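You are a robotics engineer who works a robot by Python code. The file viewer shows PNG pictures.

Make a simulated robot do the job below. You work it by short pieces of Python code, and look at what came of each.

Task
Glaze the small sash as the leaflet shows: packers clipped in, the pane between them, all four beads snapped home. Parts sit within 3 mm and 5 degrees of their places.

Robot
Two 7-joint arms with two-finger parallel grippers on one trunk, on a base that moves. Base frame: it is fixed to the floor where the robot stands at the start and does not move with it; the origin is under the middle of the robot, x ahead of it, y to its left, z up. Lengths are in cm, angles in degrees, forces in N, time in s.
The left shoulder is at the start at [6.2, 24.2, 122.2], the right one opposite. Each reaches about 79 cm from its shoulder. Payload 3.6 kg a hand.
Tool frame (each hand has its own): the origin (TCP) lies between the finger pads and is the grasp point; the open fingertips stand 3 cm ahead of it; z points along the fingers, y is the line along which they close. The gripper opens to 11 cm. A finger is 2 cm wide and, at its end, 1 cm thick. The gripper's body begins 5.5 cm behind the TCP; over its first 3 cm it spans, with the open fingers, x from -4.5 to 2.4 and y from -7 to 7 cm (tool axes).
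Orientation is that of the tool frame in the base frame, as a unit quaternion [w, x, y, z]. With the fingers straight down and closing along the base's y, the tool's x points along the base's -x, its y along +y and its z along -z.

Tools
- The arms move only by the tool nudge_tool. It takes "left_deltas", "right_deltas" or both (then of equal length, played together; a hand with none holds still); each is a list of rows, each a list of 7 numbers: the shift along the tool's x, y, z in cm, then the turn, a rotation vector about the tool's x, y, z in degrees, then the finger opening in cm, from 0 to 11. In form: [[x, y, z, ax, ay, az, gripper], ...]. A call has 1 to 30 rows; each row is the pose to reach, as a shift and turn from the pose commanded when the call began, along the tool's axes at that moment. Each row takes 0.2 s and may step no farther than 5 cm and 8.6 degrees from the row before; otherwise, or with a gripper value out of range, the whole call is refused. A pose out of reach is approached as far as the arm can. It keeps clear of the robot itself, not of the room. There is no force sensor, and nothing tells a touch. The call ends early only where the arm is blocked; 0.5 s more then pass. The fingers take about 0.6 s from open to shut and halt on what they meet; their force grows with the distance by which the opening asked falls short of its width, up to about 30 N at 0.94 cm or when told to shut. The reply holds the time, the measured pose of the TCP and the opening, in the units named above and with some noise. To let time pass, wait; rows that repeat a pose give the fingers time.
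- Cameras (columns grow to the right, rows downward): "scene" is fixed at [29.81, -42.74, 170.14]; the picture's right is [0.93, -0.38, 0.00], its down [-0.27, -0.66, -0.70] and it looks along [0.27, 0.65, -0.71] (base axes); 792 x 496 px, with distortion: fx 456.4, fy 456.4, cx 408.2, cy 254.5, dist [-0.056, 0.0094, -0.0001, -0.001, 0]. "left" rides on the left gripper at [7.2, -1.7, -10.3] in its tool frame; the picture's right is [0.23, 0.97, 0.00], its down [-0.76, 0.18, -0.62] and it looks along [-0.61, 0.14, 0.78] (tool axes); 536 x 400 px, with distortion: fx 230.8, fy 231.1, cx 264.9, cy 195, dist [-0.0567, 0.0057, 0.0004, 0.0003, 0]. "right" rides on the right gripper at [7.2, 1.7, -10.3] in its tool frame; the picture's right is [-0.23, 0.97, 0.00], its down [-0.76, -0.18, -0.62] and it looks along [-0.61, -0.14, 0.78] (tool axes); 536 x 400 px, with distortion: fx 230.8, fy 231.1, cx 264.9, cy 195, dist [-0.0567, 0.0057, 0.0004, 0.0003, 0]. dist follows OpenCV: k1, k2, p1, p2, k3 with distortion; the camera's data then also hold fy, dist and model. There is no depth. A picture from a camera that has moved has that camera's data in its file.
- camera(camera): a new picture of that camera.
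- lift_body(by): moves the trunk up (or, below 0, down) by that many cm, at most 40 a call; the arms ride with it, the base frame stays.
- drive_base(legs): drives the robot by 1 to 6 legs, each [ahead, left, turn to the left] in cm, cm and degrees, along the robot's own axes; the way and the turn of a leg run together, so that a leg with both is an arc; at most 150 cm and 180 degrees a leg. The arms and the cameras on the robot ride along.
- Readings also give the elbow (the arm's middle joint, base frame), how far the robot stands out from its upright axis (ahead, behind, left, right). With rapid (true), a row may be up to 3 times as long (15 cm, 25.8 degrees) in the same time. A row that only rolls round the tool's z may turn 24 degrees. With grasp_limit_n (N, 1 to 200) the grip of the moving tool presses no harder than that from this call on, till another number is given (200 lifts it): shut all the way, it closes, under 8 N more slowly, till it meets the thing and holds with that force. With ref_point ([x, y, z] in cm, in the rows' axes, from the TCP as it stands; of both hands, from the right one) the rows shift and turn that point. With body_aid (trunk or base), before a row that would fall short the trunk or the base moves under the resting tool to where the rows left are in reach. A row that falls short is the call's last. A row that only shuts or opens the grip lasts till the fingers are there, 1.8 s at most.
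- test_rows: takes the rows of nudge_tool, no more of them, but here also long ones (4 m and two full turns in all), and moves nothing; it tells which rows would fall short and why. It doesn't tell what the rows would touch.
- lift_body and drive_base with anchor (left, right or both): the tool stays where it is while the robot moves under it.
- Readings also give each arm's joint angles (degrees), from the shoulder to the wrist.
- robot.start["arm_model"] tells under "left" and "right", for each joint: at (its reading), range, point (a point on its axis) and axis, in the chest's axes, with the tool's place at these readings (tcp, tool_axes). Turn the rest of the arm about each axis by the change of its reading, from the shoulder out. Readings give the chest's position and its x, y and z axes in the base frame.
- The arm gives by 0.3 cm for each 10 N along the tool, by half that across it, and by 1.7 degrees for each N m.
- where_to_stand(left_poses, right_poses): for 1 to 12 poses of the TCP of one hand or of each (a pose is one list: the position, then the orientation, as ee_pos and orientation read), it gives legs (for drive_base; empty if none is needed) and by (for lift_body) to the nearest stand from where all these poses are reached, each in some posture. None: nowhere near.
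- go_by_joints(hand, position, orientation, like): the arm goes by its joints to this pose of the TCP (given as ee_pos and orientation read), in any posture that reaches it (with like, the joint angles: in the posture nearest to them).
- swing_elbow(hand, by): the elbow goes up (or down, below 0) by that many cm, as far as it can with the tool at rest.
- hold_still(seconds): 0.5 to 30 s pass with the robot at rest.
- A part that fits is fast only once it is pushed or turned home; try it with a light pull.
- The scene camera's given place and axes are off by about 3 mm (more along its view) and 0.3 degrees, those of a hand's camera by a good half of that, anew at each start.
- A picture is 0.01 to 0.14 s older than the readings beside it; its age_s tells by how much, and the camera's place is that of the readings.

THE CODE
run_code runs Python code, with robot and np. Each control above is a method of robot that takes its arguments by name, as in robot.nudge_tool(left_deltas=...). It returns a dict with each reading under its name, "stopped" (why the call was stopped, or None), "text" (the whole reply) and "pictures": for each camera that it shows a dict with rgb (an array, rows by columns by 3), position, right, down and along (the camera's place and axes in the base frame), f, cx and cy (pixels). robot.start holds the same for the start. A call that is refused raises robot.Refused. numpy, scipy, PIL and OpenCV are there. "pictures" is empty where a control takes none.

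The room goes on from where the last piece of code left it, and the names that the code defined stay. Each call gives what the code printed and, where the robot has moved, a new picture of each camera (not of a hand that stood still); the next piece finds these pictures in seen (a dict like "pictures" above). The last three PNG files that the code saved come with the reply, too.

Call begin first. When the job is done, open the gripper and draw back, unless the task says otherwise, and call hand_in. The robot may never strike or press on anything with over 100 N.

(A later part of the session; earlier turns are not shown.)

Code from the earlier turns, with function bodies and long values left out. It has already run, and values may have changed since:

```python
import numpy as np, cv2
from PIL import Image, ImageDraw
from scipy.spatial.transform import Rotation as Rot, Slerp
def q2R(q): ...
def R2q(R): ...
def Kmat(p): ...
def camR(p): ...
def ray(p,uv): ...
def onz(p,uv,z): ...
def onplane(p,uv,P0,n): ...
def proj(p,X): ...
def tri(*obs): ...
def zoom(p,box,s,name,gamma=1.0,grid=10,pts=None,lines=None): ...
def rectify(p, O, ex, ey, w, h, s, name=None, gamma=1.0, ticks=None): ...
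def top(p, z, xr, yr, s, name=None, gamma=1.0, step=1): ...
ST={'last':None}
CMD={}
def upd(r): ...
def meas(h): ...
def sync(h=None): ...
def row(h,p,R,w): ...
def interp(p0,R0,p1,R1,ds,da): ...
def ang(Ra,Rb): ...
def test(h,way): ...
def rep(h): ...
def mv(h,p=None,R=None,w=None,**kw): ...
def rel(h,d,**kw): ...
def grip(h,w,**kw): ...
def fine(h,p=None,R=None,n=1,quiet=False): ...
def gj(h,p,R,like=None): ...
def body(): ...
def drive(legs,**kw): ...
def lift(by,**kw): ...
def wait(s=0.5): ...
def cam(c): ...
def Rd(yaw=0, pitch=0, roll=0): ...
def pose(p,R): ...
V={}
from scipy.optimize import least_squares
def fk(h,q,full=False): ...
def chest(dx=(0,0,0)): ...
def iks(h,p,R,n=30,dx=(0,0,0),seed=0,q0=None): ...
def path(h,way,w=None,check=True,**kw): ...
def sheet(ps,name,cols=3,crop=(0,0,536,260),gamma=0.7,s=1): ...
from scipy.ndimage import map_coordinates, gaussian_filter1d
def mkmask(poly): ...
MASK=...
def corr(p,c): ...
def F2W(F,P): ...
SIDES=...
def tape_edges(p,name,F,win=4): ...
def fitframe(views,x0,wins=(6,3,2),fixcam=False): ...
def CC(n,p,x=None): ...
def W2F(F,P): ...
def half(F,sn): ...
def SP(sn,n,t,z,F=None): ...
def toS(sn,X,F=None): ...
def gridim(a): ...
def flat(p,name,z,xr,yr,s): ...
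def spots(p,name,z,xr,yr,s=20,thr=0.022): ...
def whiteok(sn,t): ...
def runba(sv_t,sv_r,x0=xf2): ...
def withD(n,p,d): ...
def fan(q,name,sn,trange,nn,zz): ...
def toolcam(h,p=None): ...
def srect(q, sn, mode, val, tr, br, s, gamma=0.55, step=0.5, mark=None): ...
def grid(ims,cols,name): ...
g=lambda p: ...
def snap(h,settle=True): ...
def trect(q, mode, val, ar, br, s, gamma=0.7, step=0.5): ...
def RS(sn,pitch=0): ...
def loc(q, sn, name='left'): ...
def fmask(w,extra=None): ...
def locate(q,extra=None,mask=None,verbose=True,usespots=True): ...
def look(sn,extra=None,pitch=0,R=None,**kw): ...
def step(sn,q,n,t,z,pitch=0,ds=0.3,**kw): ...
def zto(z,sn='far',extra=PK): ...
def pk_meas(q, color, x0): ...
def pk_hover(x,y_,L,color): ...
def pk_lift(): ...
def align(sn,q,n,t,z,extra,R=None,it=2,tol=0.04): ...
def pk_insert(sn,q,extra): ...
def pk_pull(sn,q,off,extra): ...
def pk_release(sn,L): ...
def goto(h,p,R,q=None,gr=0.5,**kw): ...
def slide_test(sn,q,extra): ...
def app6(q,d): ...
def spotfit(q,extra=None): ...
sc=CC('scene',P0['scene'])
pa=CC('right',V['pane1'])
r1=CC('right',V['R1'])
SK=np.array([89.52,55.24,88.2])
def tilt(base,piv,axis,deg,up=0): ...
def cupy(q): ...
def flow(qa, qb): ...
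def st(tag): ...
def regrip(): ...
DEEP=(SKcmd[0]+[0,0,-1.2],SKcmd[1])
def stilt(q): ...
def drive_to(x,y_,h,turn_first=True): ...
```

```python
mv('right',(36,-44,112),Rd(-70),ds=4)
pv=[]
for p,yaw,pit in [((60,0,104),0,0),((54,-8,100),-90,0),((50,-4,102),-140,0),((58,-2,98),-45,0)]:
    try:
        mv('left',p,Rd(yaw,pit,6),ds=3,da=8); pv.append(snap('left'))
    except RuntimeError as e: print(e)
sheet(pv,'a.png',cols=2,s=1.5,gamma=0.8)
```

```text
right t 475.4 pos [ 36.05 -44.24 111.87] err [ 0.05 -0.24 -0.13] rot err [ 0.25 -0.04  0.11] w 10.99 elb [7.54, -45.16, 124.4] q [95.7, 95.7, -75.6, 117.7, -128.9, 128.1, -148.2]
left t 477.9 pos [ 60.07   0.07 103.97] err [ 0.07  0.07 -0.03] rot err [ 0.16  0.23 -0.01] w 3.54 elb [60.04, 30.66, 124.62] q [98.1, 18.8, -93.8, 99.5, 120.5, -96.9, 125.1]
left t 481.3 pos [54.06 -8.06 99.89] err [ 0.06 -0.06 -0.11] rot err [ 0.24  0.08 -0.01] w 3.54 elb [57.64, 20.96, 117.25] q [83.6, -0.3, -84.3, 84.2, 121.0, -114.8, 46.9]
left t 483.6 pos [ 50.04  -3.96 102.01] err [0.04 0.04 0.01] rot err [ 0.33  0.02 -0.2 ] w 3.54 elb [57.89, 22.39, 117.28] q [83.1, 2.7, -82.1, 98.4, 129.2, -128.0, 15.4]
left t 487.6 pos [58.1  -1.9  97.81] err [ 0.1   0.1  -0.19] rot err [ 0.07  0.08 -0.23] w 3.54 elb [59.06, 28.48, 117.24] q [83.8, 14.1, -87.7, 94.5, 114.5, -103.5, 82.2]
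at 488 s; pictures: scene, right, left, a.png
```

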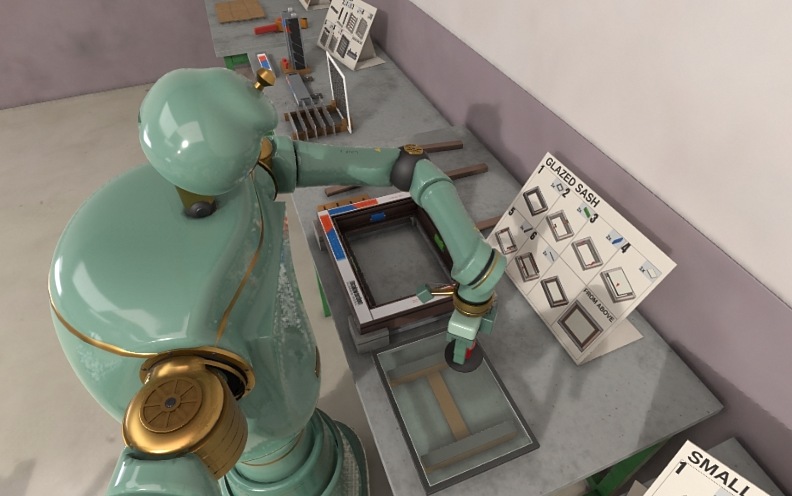

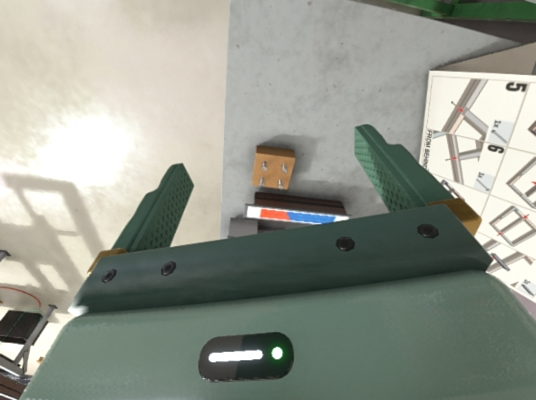

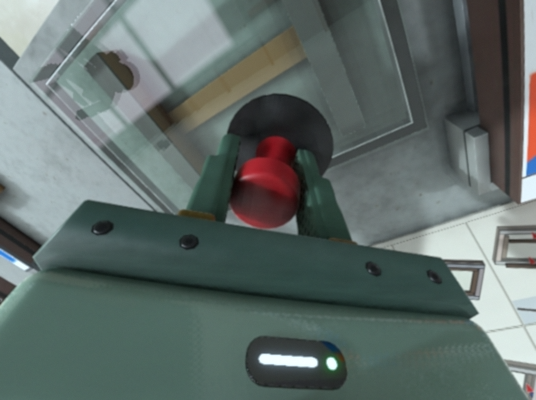

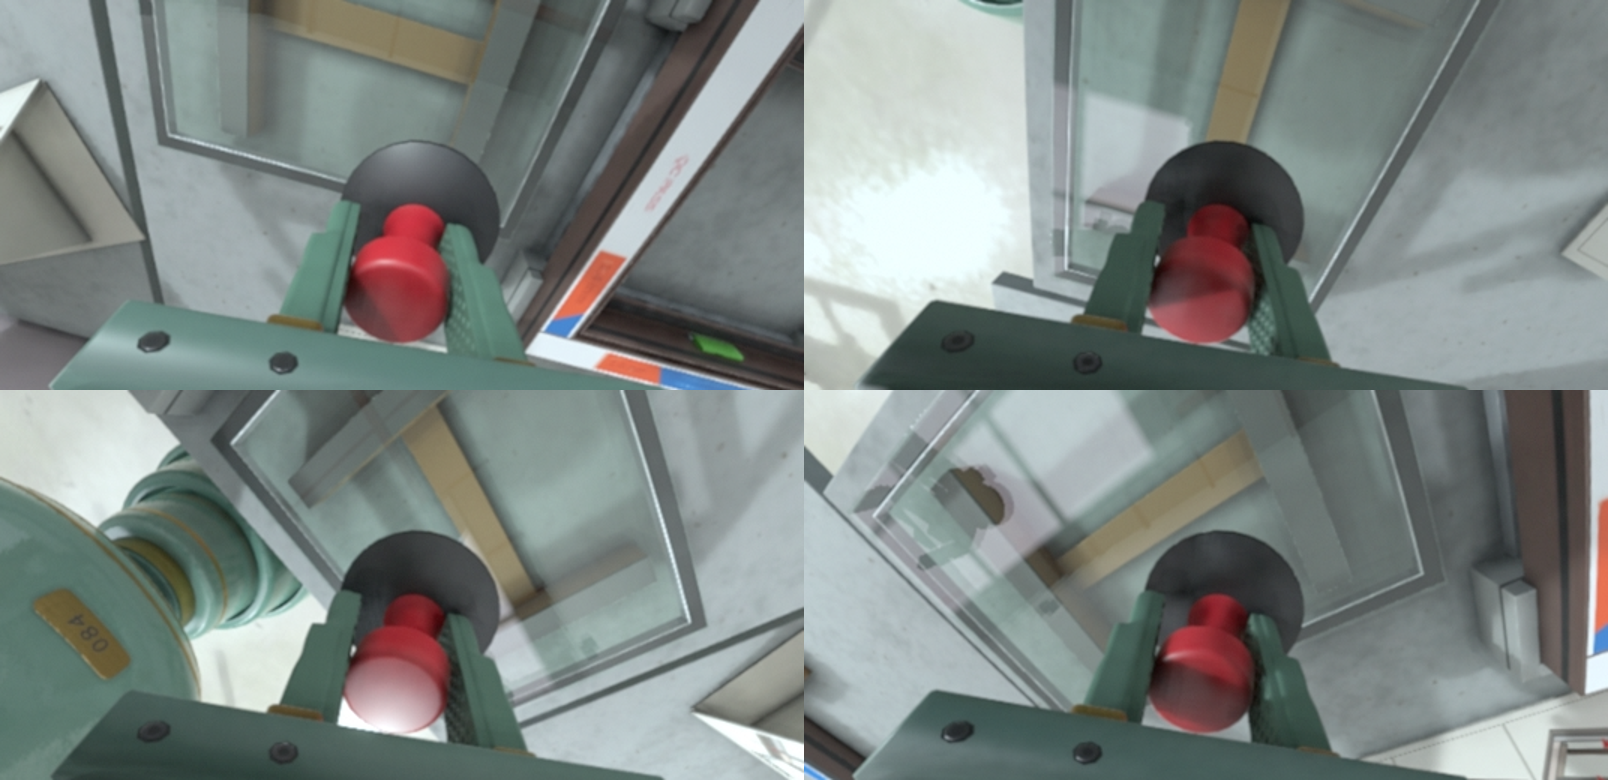

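```python
CUP=[[(3.9*np.cos(a),1.1+3.9*np.sin(a),z) for a in np.arange(0,6.3,0.4) for z in (3.6,5.3)]+[(0,0,-2),(-2,2,-2),(-2,-2,-2)]]
CUP0=[[(3.9*np.cos(a),3.9*np.sin(a),4.5) for a in np.arange(0,6.3,0.4)]+[(0,0,-2),(-2,2,-2),(-2,-2,-2)]]
def rect_feats(q,mask,G,kind,win=4,sides=SIDES,inset=1.5):
    g_=q['rgb'].astype(np.float32).mean(2)/255; out=[]; H,W=g_.shape
    for sn in sides:
        b=G[5] if sn in('far','near') else G[4]
        for s in np.arange(-b+inset,b-inset,0.5):
            u=proj(q,SP(sn,np.array([0,.1,0]),np.array([s,s,s+.1]),G[3],G))
            if u.min()<-5000 or not(8<u[0,0]<W-8 and 8<u[0,1]<H-8) or not mask[int(u[0,1]),int(u[0,0])]: continue
            tt=u[2]-u[0]; tt/=np.linalg.norm(tt); nn=np.array([-tt[1],tt[0]]); nn*=np.sign(nn@(u[1]-u[0]))
            k=np.arange(-win-2,win+2.01,.25); P=u[0]+k[:,None]*nn
            v=np.mean([map_coordinates(g_,[(P+j*tt)[:,1],(P+j*tt)[:,0]],order=1) for j in(-2,-1,0,1,2)],0)
            d={'ridge':-gaussian_filter1d(v,3,order=2)*8,'up':gaussian_filter1d(v,2,order=1),'down':-gaussian_filter1d(v,2,order=1)}[kind]
            i=8+np.argmax(d[8:-8])
            if d[i]<0.005 or i in(8,len(k)-9): continue
            o=0.5*(d[i-1]-d[i+1])/(d[i-1]-2*d[i]+d[i+1]); out.append((sn,u[0]+(k[i]+o*.25)*nn))
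    return out
def line_res(q,e,G):
    d=ray(q,np.array([a[1] for a in e])); r=np.zeros(len(e))
    for sn in SIDES:
        A,B=SP(sn,0,np.array([0,1.]),G[3],G); N=np.cross(A-q['position'],B-A); N/=np.linalg.norm(N)
        m=np.array([b[0]==sn for b in e]); r[m]=d[m]@N*q['f']
    return r
def fit_rect(vs,G,kind,wins=(6,3,2),free=range(6),outer=False):
    G=np.array(G,float); free=list(free)
    for win in wins:
        E=[rect_feats(q,m,G,kind,win,[sn for sn in SIDES if not outer or toS(sn,q['position'],G)[0]<0]) for q,m in vs]
        def res(x):
            H=G.copy(); H[free]=x; return np.concatenate([line_res(q,e,H) for (q,m),e in zip(vs,E) if e])
        o=least_squares(res,G[free],loss='soft_l1',f_scale=0.5); G[free]=o.x
    for (q,m),e in zip(vs,E):
        if e:
            r=line_res(q,e,G); print('  ',{sn:(round(float(np.median(r[[a[0]==sn for a in e]])),2),sum(a[0]==sn for a in e)) for sn in SIDES if any(a[0]==sn for a in e)})
    return G
X=tri((pa,(387.5,17)),(r1,(258.5,88.5)))[0],tri((pa,(174,67)),(r1,(102,127)))[0],tri((pa,(221,184)),(sc,(530.5,442)))[0],tri((r1,(280,189.3)),(sc,(463.5,325)))[0]
print(X); X=np.array(X)
G0=[*X.mean(0)[:2],-0.85,X[:,2].mean(),10.4,14.4]
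mk=fmask(3.5,CUP)
vs=[(q,mk) for q in pv]+[(pa,MASK['right']),(r1,MASK['right'])]
GW=fit_rect(vs,G0,'ridge'); print('white',GW)
GO=fit_rect(vs,GW+[0,0,0,0.3,0.85,0.85],'up',wins=(4,3,2),outer=True); print('outer',GO)
```

```text
(array([43.94,  8.67, 86.5 ]), array([ 43.33, -19.76,  87.08]), array([ 63.62, -20.19,  87.  ]), array([64.26,  8.27, 86.86]))
   {'far': (-0.46, 27), 'left': (0.31, 26), 'right': (-0.26, 14)}
   {'far': (0.17, 37), 'near': (-0.28, 33)}
   {'far': (0.14, 30), 'near': (0.26, 19), 'left': (0.01, 5), 'right': (-0.14, 25)}
   {'far': (0.66, 10), 'near': (-0.02, 19), 'left': (0.52, 16), 'right': (0.07, 32)}
   {'far': (-0.63, 45), 'near': (0.5, 52), 'left': (-0.74, 26), 'right': (0.11, 36)}
   {'far': (0.27, 37), 'near': (-0.43, 52), 'left': (-0.32, 36), 'right': (0.04, 25)}
white [53.88 -5.78 -0.89 86.72 10.26 14.3 ]
   {'far': (-0.43, 28), 'left': (0.23, 24), 'right': (-0.26, 16)}
   {'far': (0.06, 39), 'near': (-0.25, 35)}
   {'far': (0.14, 31), 'near': (0.42, 21), 'left': (0.17, 4), 'right': (-0.16, 27)}
   {'far': (0.54, 13), 'near': (0.01, 18), 'left': (0.26, 10), 'right': (0.16, 33)}
   {'far': (-0.46, 48), 'left': (-0.76, 28), 'right': (0.06, 40)}
   {'far': (0.39, 41), 'right': (0.06, 28)}
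outer [53.88 -5.78 -0.87 86.68 11.35 15.4 ]
at 488 s; pictures: none, as the robot has not moved
```

```python
PYAW=-45
Rt=Rd(PYAW,0,12.3); cupt=np.array([0,1.16,4.47])
C0=np.array([GO[0],GO[1],86.7])
path('left',[(C0+[0,0,3]-Rt@cupt,Rt),(C0+[0,0,0.5]-Rt@cupt,Rt)],ds=1.5)
def pane_in(q,mask,G=GW,free=(0,1,2),wins=(5,3,2)):
    return fit_rect([(q,mask)],G,'ridge',wins=wins,free=free)
def rim(q,c,z,R=3.75):
    g_=q['rgb'].astype(np.float32).mean(2); P=[]; back=q['tR'][:,0]; a0=np.arctan2(back[1],back[0])
    for a in a0+np.radians(np.arange(-70,71,4)):
        r=np.arange(R-0.7,R+0.7,0.02); X=np.c_[c[0]+r*np.cos(a),c[1]+r*np.sin(a),r*0+z]; u=proj(q,X)
        d=gaussian_filter1d(map_coordinates(g_,[u[:,1],u[:,0]],order=1),3,order=1); P.append(X[np.argmax(d)])
    P=np.array(P)
    o=least_squares(lambda x:np.linalg.norm(P[:,:2]-x[:2],axis=1)-x[2],[c[0],c[1],R],loss='soft_l1',f_scale=0.02); return o.x
print('on bench',rim(V['s2'],SK,82.1),SK)
q=snap('left'); G=pane_in(q,mk); c=q['tp']+q['tR']@cupt
print('pane',G,'cup by model',c,'rim',rim(q,c,c[2]+0.1))
```

```text
left t 489.9 pos [53.55 -5.87 92.35] err [-0.2   0.04  0.54] rot err [ 0.26 -0.25 -0.19] w 3.52 elb [57.19, 25.7, 112.61] q [74.8, 8.5, -88.4, 90.8, 105.0, -95.0, 79.9]
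on bench [89.48 55.23  3.73] [89.52 55.24 88.2 ]
   {'far': (0.16, 21), 'near': (0.01, 24), 'right': (-0.0, 19)}
pane [53.8  -5.86 -1.26 86.72 10.26 14.3 ] cup by model [53.76 -5.74 87.69] rim [53.56 -5.9   3.7 ]
at 490 s; pictures: scene, left
```

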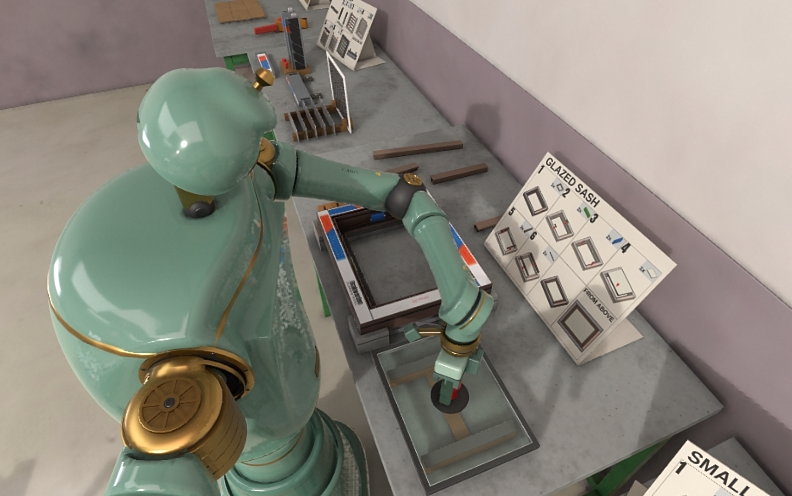

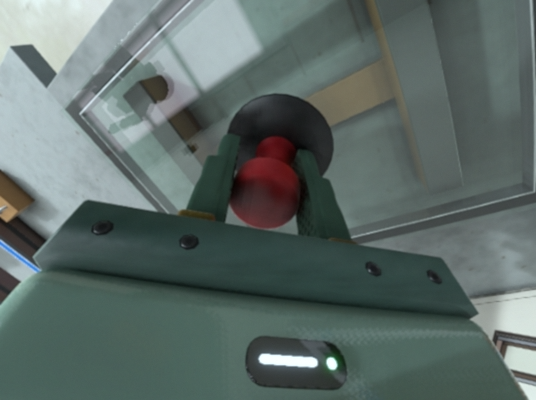

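```python
pm=meas('left')[0]; mv('left',pm+[0,0,-0.1],ds=0.3)
zoom(q,(50,50,200,220),7,'a.png',0.9)
zoom(pv[2],(100,0,220,110),9,'b.png',0.9)
scn=CC('scene',cam('scene')); zoom(scn,(410,420,550,496),10,'c.png',0.9)
```

```text
left t 490.9 pos [53.54 -5.86 92.36] err [-0.01  0.01  0.11] rot err [ 0.21 -0.35 -0.18] w 3.56 elb [57.27, 26.05, 112.48] q [74.9, 8.7, -88.4, 91.3, 104.8, -94.9, 80.2]
at 491 s; pictures: scene, a.png, b.png, c.png
```

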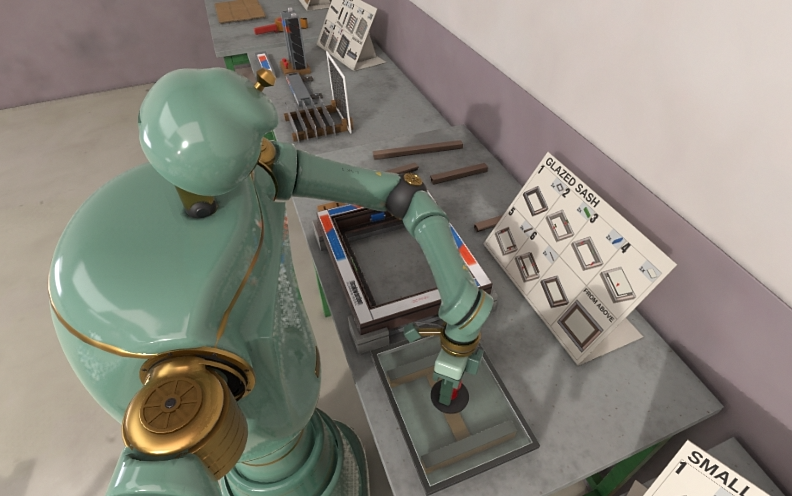

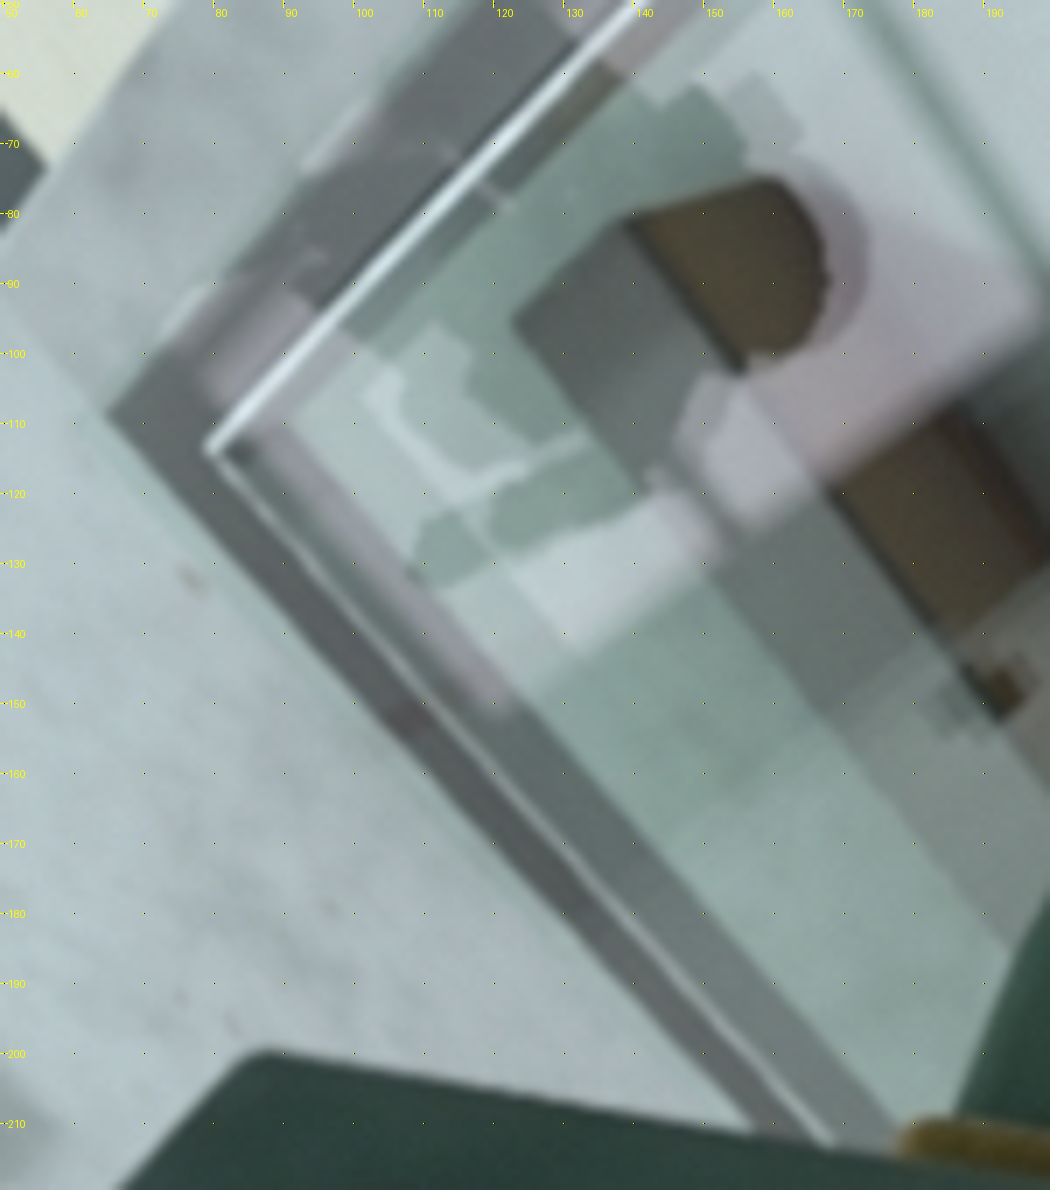

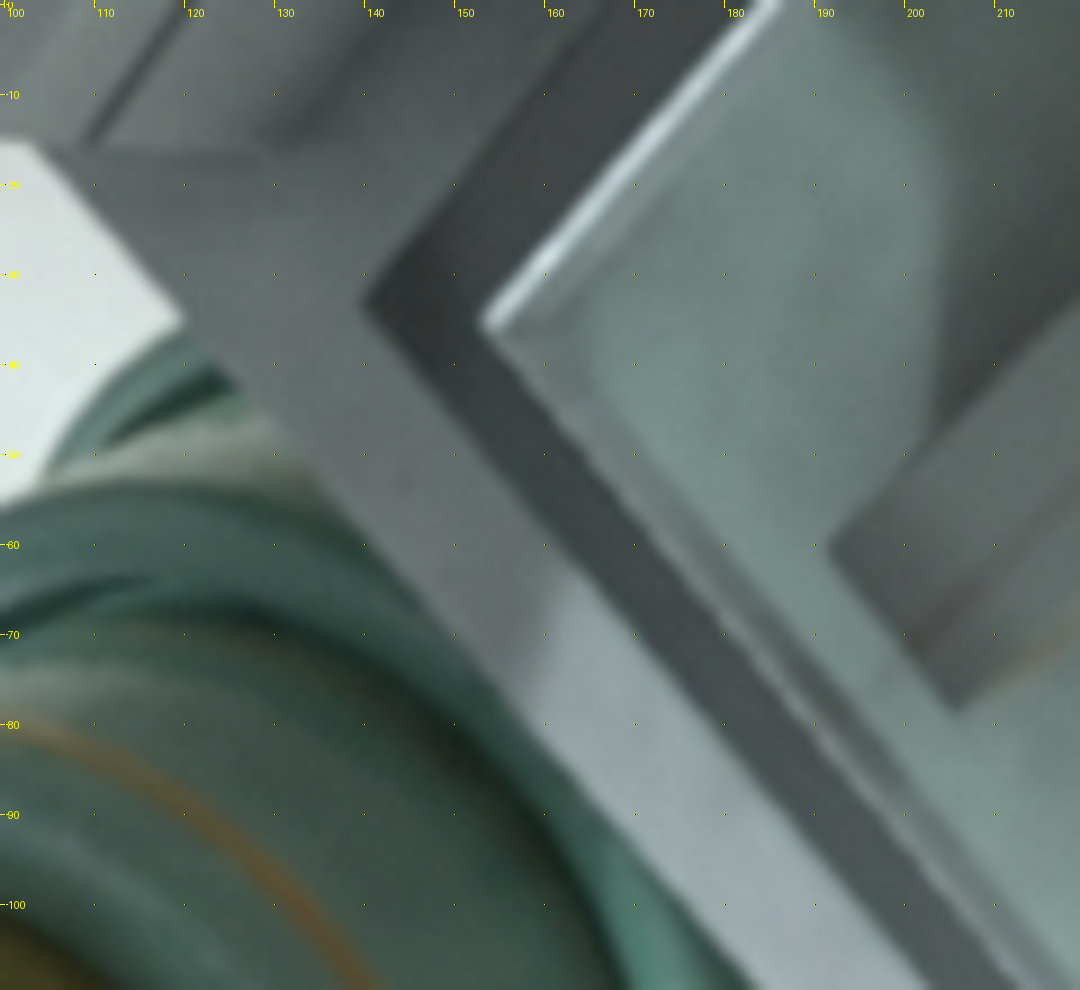

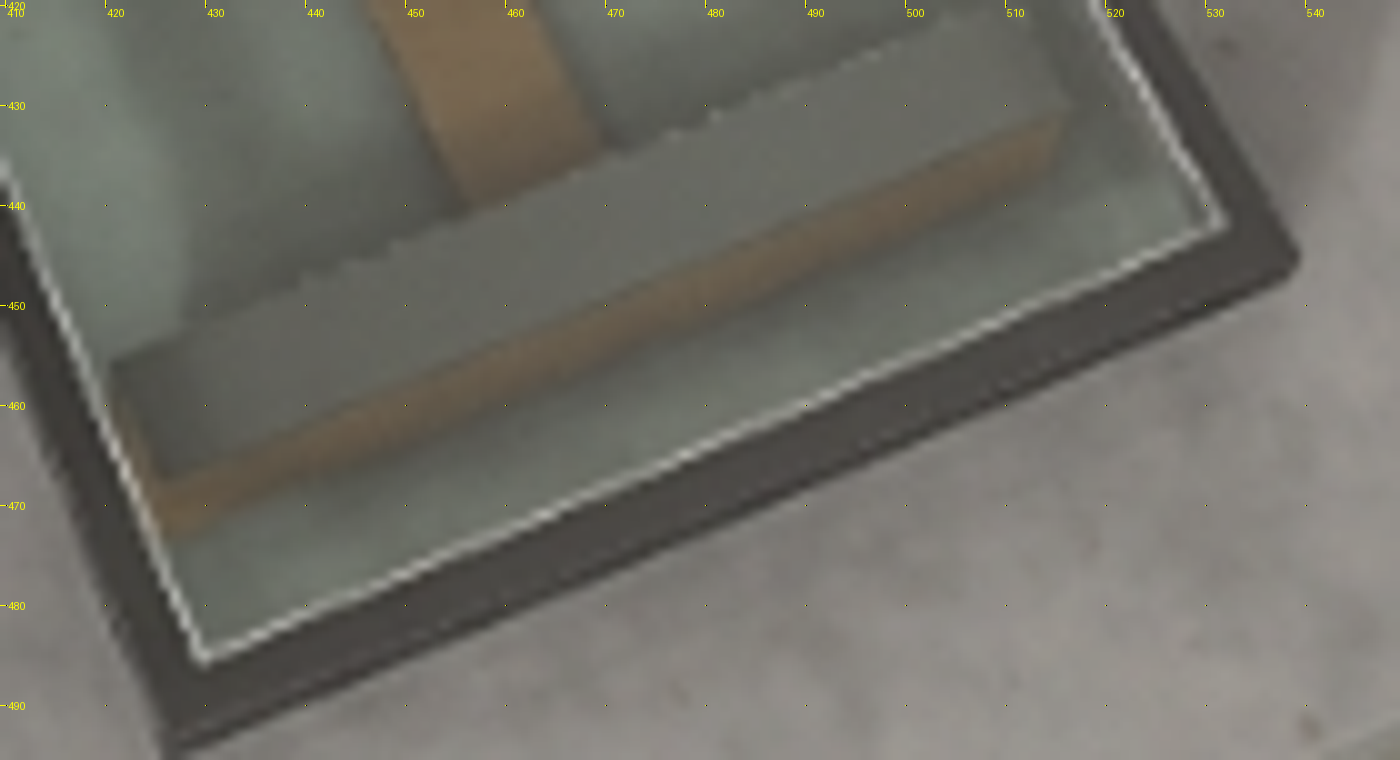

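```python
def fan2(q,mask,sn,trange,nn,zz,G,gain=1):
    c=toS(sn,q['position'],G)
    th=np.arctan2(nn-c[0],c[2]-zz); a=np.linspace(th.min(),th.max(),900); r=np.hypot(c[0],c[2]-86.7)
    ts=np.arange(*trange,0.1)
    U=proj(q,SP(sn,(c[0]+r*np.sin(a))[:,None],ts[None,:],(c[2]-r*np.cos(a))[:,None],G)).astype(np.float32)
    g_=cv2.remap((q['rgb']/255.).astype(np.float32),U[...,0],U[...,1],cv2.INTER_CUBIC)
    m=cv2.remap(mask.astype(np.float32),U[...,0],U[...,1],cv2.INTER_NEAREST)
    pr=(g_*m[...,None]).sum(1)/np.maximum(m.sum(1),1)[:,None]
    o=np.stack([np.interp(th,a,pr[:,k]) for k in range(3)],-1); mu=o.mean(2,keepdims=True); o=mu+(o-mu)*3
    im=Image.fromarray((np.clip(o,0,1)*255).astype(np.uint8)); d=ImageDraw.Draw(im)
    for n in range(-2,3):
        for z in range(84,89):
            X,Y=(n+2.5)*80,(89-z)*80; d.line([X-3,Y,X+3,Y],fill=(255,255,0)); d.line([X,Y-3,X,Y+3],fill=(255,255,0))
            if n==-2: d.text((2,Y-5),str(z),fill=(255,255,0))
        d.text(((n+2.5)*80+2,2),str(n),fill=(255,255,0))
    d.text((60,20),sn+' cam n %.0f z %.0f'%(c[0],c[2]),fill=(255,0,0))
    return np.array(im)
n2,z2=np.meshgrid(np.arange(-2.5,2.5,0.0125),np.arange(89,83.5,-0.0125))
qq=snap('left')
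L=[(qq,mk,'right',(-6,4)),(qq,mk,'far',(0,12)),(qq,mk,'near',(0,10)),(pv[0],mk,'far',(-12,-2)),(pv[1],mk,'far',(-10,2)),(r1,MASK['right'],'near',(-10,10)),(scn,MASK['scene'],'right',(-9,9)),(pa,MASK['right'],'near',(-10,10))]
grid([fan2(q_,m,sn,tr,n2,z2,GO) for q_,m,sn,tr in L],4,'a.png')
```

```text
at 491 s; pictures: scene, a.png
```

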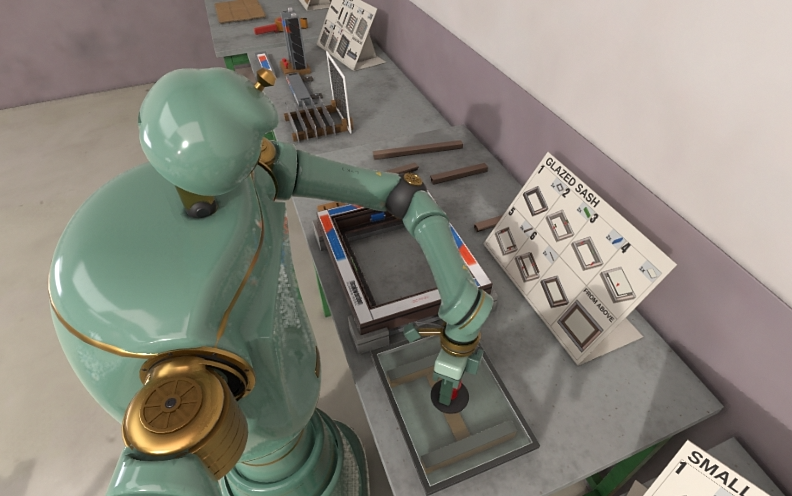

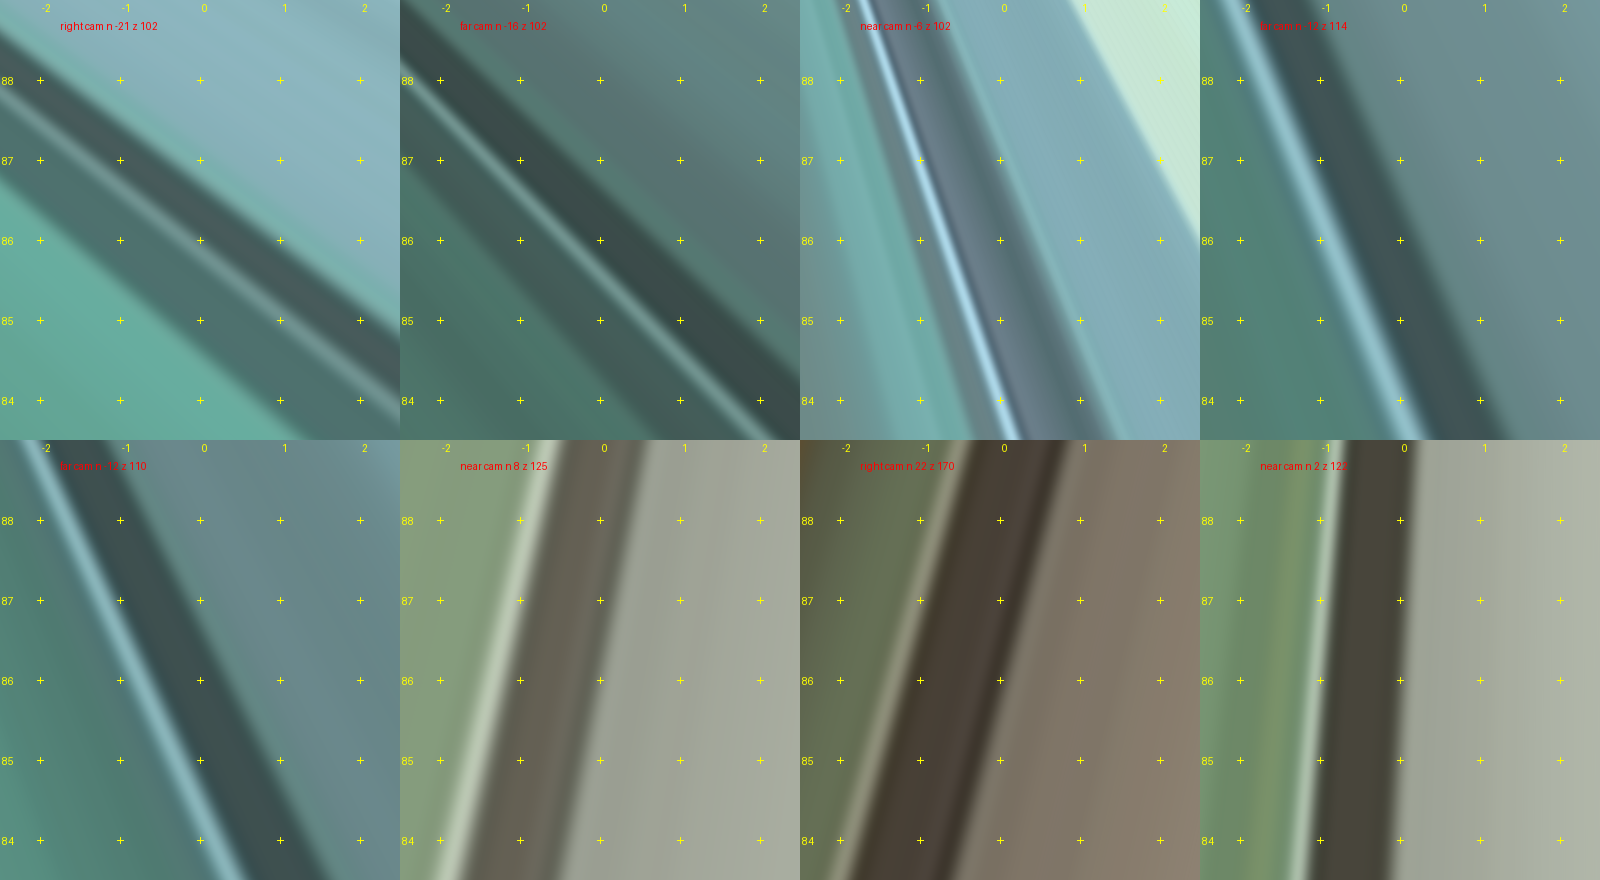

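```python
grid([np.array(zoom(p,(200,70,360,240),4.5,None,0.7)) for p in (pv[3],qq)],2,'a.png')
zoom(scn,(415,350,490,425),12,'b.png',0.7,pts=proj(scn,np.array([[53.56+3.73*np.cos(a_),-5.9+3.73*np.sin(a_),87.2] for a_ in np.arange(0,6.28,0.35)])))
print(ST['last']['text'])
```

```text
time_s: 491.4
left_ee_pos: [53.54, -5.86, 92.36]
left_orientation: [-0.039, 0.382, 0.918, -0.096]
left_width: 3.56
left_joint angles: [74.8, 8.7, -88.4, 91.3, 104.8, -94.9, 80.2]
left_elbow: [57.27, 26.05, 112.48]
right_ee_pos: [36.12, -44.35, 111.89]
right_orientation: [0.0, 0.572, 0.82, 0.002]
right_width: 10.99
right_joint angles: [95.6, 95.7, -75.8, 117.8, -128.9, 127.8, -148.0]
right_elbow: [7.8, -45.05, 124.74]
trunk travel left (down, up): [-35.2, 41.1]
robot x, y, heading: [16.8, 9.76, -15.0]
stands out: [47.1, 32.0, 31.3, 61.8]
chest position: [20.59, 8.67, 123.91]
chest axes: [[0.9607, -0.257, -0.1048], [0.2585, 0.966, 0.0006], [0.1011, -0.0276, 0.9945]]
at 491 s; pictures: a.png, b.png
```

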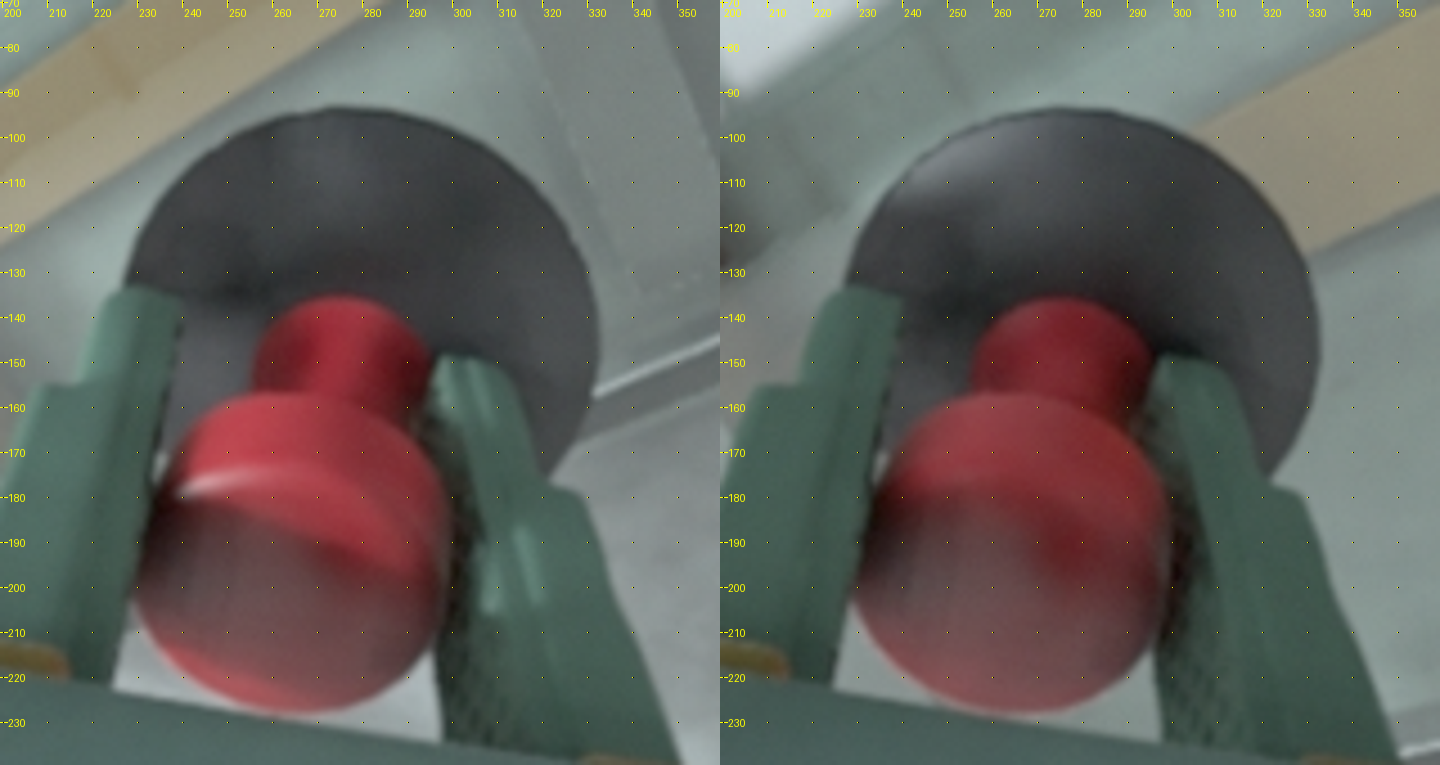

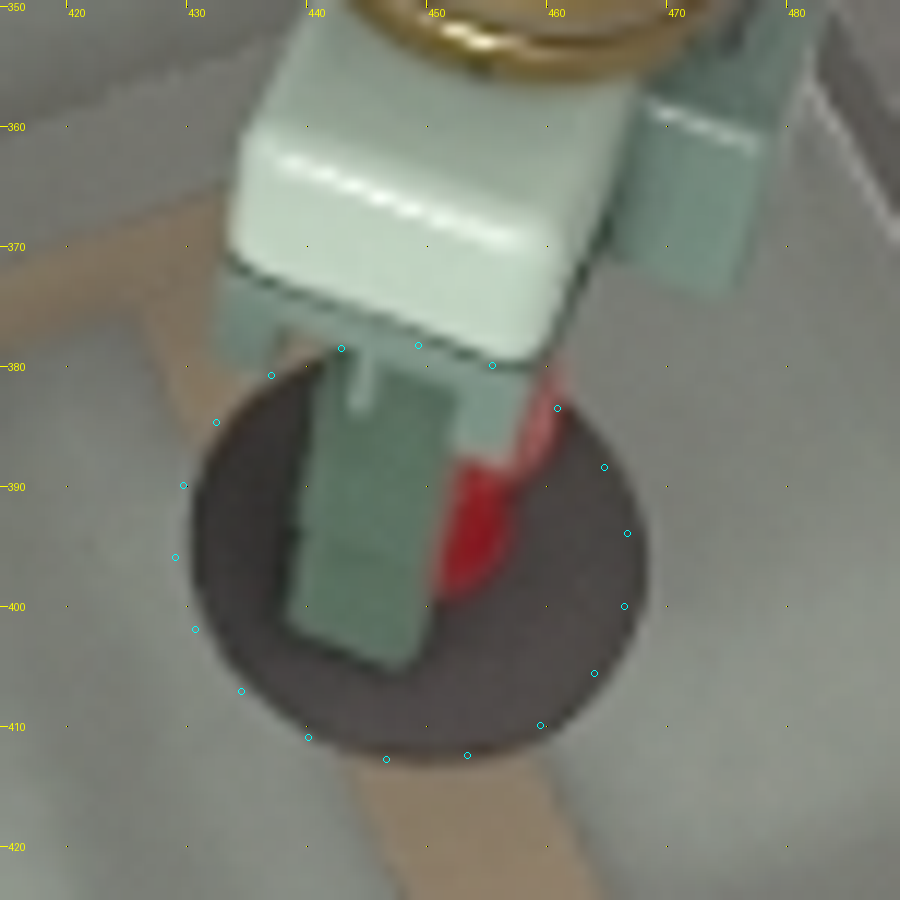

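```python
z0=meas('left')[0][2]
mv('left',np.r_[CMD['left'][0][:2],z0+0.2],ds=0.1); print('rise',meas('left')[0][2]-z0)
mv('left',np.r_[CMD['left'][0][:2],z0-0.1],ds=0.2,quiet=True)
grip('left',6.5,quiet=True); wait()
Kp=q['tp']+q['tR']@[0,0,-0.85]; print('knob centre',Kp)
mv('left',Kp+[0,0,0.4],Rd(PYAW),ds=0.4,da=3)
q=snap('left'); G=pane_in(q,fmask(6.5,CUP0)); print(q['tp'],'pane',G)
for z in (87.2,87.75): print(z,rim(q,Kp,z))
grid([trect(q,'z',q['tp'][2]-93.3,(-4.5,4.5),(-3,6),80),trect(q,'z',q['tp'][2]-93.85,(-4.5,4.5),(-3,6),80)],2,'a.png')
```

```text
left t 492.4 pos [53.7  -5.91 92.32] err [ 0.15 -0.04 -0.24] rot err [ 0.21 -0.37 -0.28] w 3.56 elb [57.48, 25.65, 112.71] q [74.9, 8.8, -88.5, 91.5, 105.0, -95.0, 80.2]
rise -0.04000000000000625
knob centre [53.72 -5.76 93.13]
left t 495.5 pos [53.78 -5.7  93.45] err [ 0.06  0.06 -0.08] rot err [0.09 0.21 0.08] w 6.52 elb [57.56, 23.09, 115.7] q [81.6, 3.4, -94.5, 90.6, 107.7, -102.6, 90.4]
   {'far': (-0.11, 17), 'near': (-0.04, 23), 'left': (-0.09, 20), 'right': (-0.2, 15)}
[53.78 -5.68 93.43] pane [53.87 -5.65 -1.02 86.72 10.26 14.3 ]
87.2 [53.8  -5.97  3.81]
87.75 [53.59 -5.82  3.68]
at 496 s; pictures: scene, left, a.png
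```

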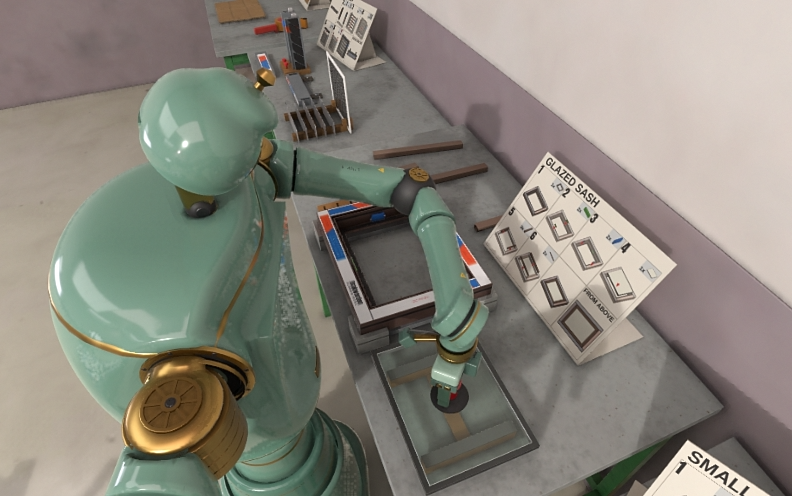

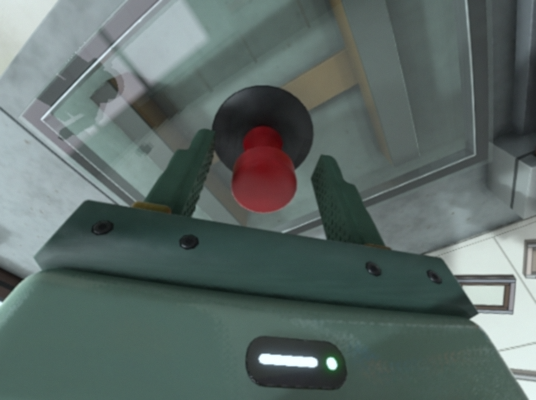

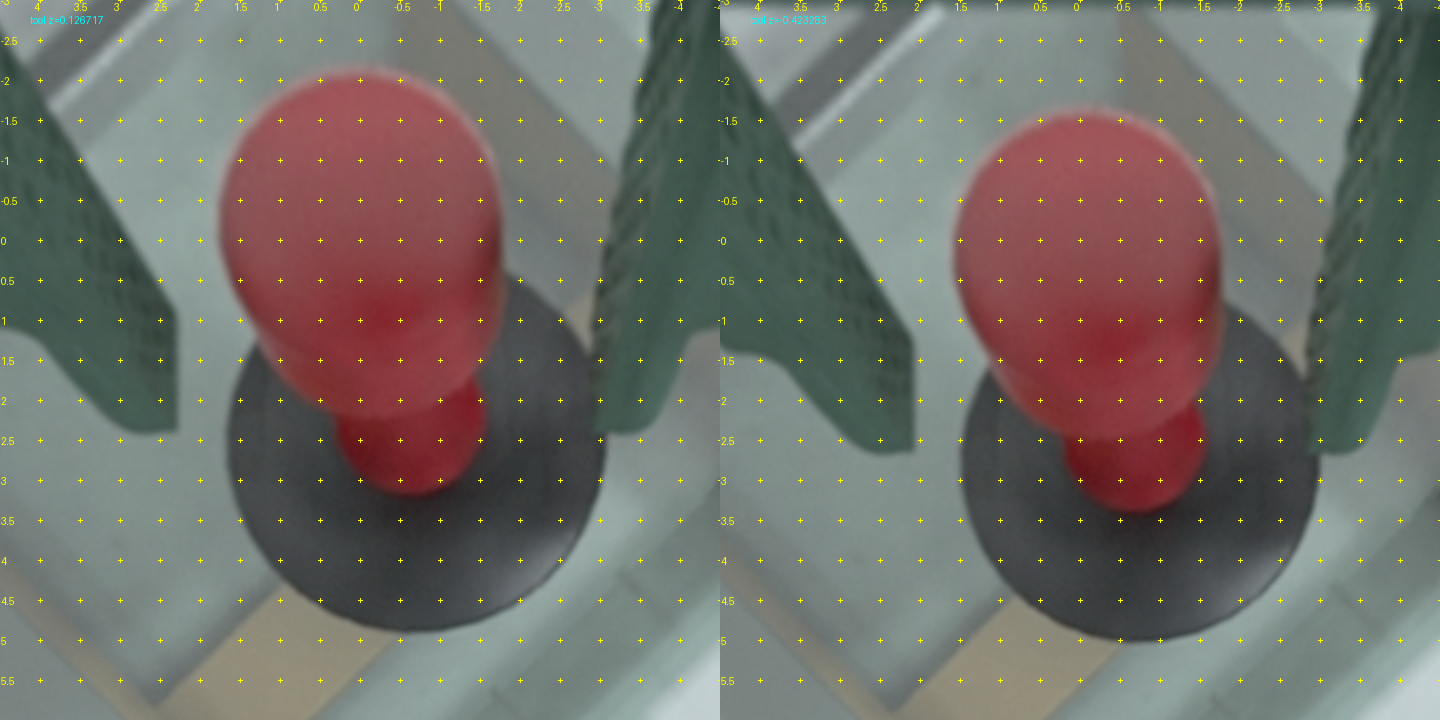

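```python
mv('left',CMD['left'][0]+q['tR']@[-0.2,-0.04,0]+[0,0,-0.25],ds=0.3,quiet=True)
grip('left',0); wait()
q0=snap('left'); mk0=fmask(3.5,CUP0); G0=pane_in(q0,mk0); print(q0['tp'],G0)
z0=meas('left')[0][2]; c0=CMD['left'][0].copy()
for dz in (0.2,0.4,0.6,0.8,1.2,1.8):
    mv('left',c0+[0,0,dz],ds=0.1,quiet=True); print(dz,'rise %.2f'%(meas('left')[0][2]-z0),ST['last']['left_width'])
q=snap('left'); print(q['tp'])
grid([trect(q0,'z',-0.4,(-4.5,4.5),(-3,6),80),trect(q,'z',-0.4,(-4.5,4.5),(-3,6),80)],2,'a.png')
```

```text
left t 497.7 pos [53.71 -5.86 93.26] err [-0.13  0.07 -0.02] rot err [-0.06  0.15 -0.03] w 3.45 elb [57.56, 22.65, 115.68] q [81.3, 3.2, -94.5, 90.1, 107.3, -102.3, 89.9]
   {'far': (-0.0, 20), 'near': (-0.01, 22), 'left': (-0.01, 20), 'right': (-0.03, 17)}
[53.77 -5.84 93.25] [53.85 -5.61 -1.07 86.72 10.26 14.3 ]
0.2 rise 0.00 3.45
0.4 rise 0.00 3.45
0.6 rise 0.04 3.45
0.8 rise 0.36 3.45
1.2 rise 1.18 3.45
1.8 rise 1.76 3.45
[53.85 -5.83 95.01]
at 505 s; pictures: scene, left, a.png
```

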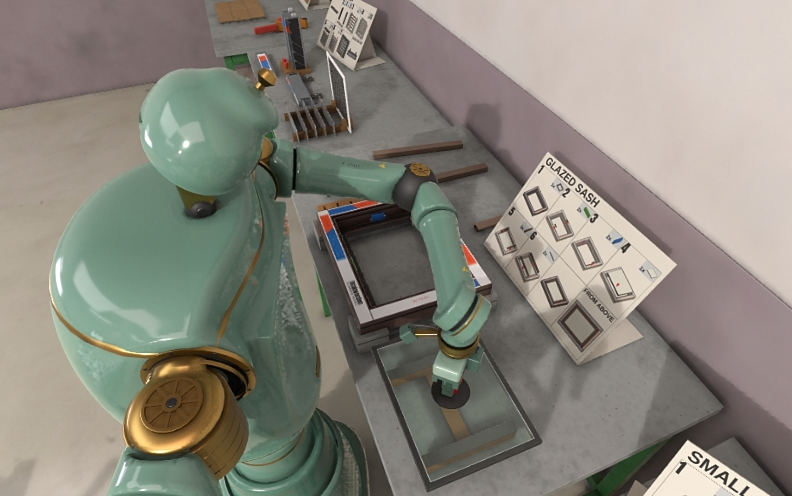

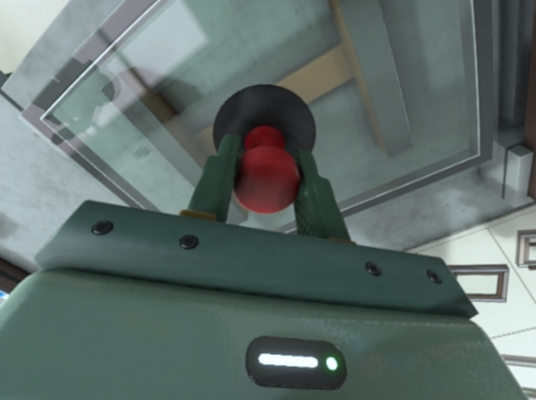

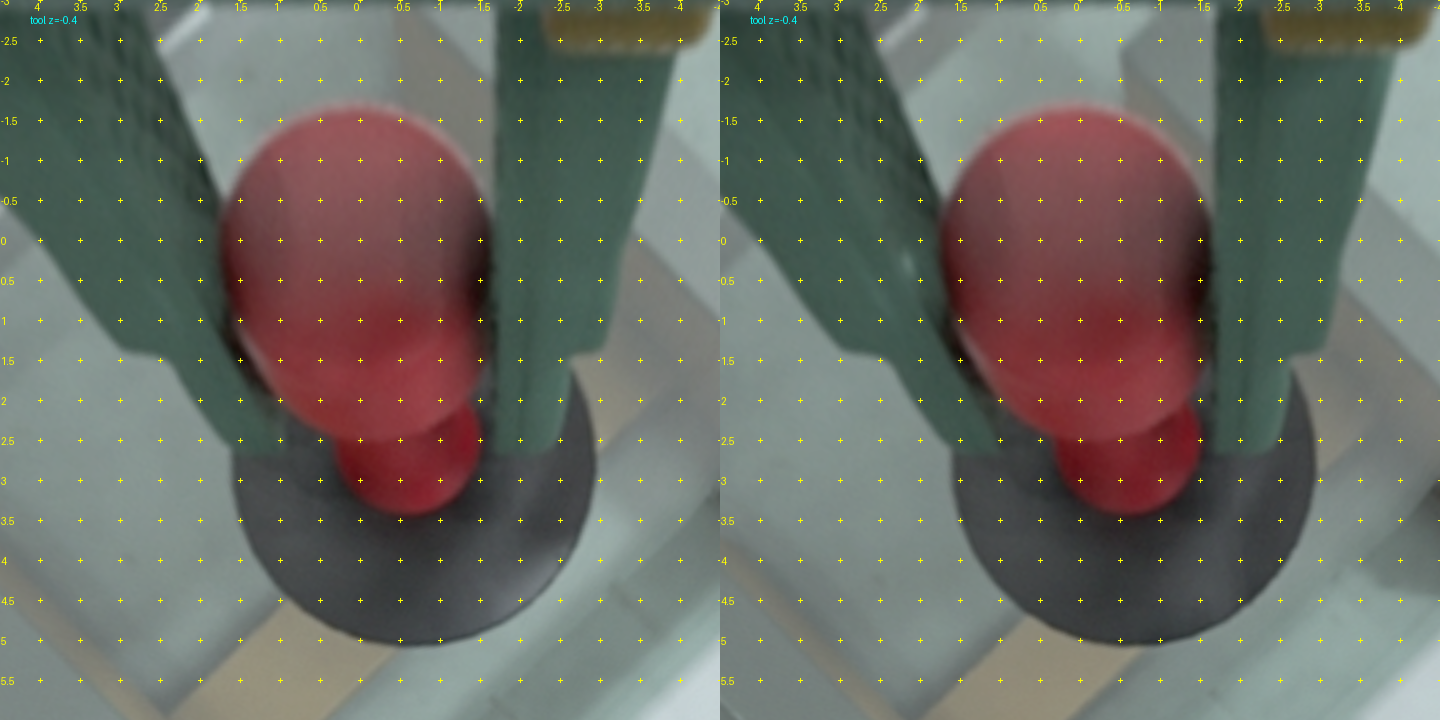

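```python
def cam_in(q,c,R):
    # the camera expressed in the frame (c,R)
    o=dict(q); o['position']=R.T@(q['position']-c); o['right'],o['down'],o['along']=(R.T@camR(q)).T; return o
GP=np.array([0,0,0,0,GW[4],GW[5]])
def pane6(q,c,R,mask,wins=(5,3,2),verbose=True):
    for win in wins:
        e=rect_feats(cam_in(q,c,R),mask,GP,'ridge',win,inset=0.7)
        f=lambda x:np.r_[line_res(cam_in(q,c+x[:3],Rot.from_rotvec(np.radians(x[3:])).as_matrix()@R),e,GP)/0.3,x[:3]/3,x[3:]/5]
        o=least_squares(f,np.zeros(6),loss='soft_l1'); c=c+o.x[:3]; R=Rot.from_rotvec(np.radians(o.x[3:])).as_matrix()@R
    if verbose: print('pane c',c,'rot',np.degrees(Rot.from_matrix(R).as_rotvec()),{sn:sum(a[0]==sn for a in e) for sn in SIDES},'res %.2f'%np.median(np.abs(o.fun[:-6])*.3),'sd',np.sqrt(np.diag(np.linalg.inv(o.jac.T@o.jac))))
    return c,R
Rz=lambda a:Rot.from_euler('z',a,degrees=True).as_matrix()
c,R=pane6(q0,np.r_[G0[:2],G0[3]],Rz(G0[2]),mk0)
H0=(q0['tR'].T@(c-q0['tp']),q0['tR'].T@R)
c,R=pane6(q,q['tp']+q['tR']@H0[0],q['tR']@H0[1],mk0)
H=(q['tR'].T@(c-q['tp']),q['tR'].T@R); print(H0[0],H[0],np.degrees(Rot.from_matrix(H[1]@H0[1].T).as_rotvec()))
wait(2); q=snap('left'); c,R=pane6(q,q['tp']+q['tR']@H[0],q['tR']@H[1],mk0); print(q['tR'].T@(c-q['tp']))
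```

```text
pane c [53.83 -5.62 86.72] rot [ 0.02 -0.13 -1.02] {'far': 21, 'near': 23, 'left': 21, 'right': 18} res 0.02 sd [0.01 0.03 0.01 0.14 0.13 0.06]
pane c [53.92 -5.62 88.47] rot [-0.15 -0.22 -0.98] {'far': 21, 'near': 23, 'left': 21, 'right': 18} res 0.03 sd [0.01 0.03 0.01 0.14 0.13 0.06]
[0.09 0.21 6.54] [0.09 0.22 6.53] [ 0.03 -0.11  0.06]
pane c [53.93 -5.62 88.48] rot [-0.19 -0.2  -1.03] {'far': 21, 'near': 23, 'left': 21, 'right': 18} res 0.03 sd [0.01 0.03 0.01 0.14 0.13 0.06]
[0.08 0.22 6.53]
at 507 s; pictures: scene
```

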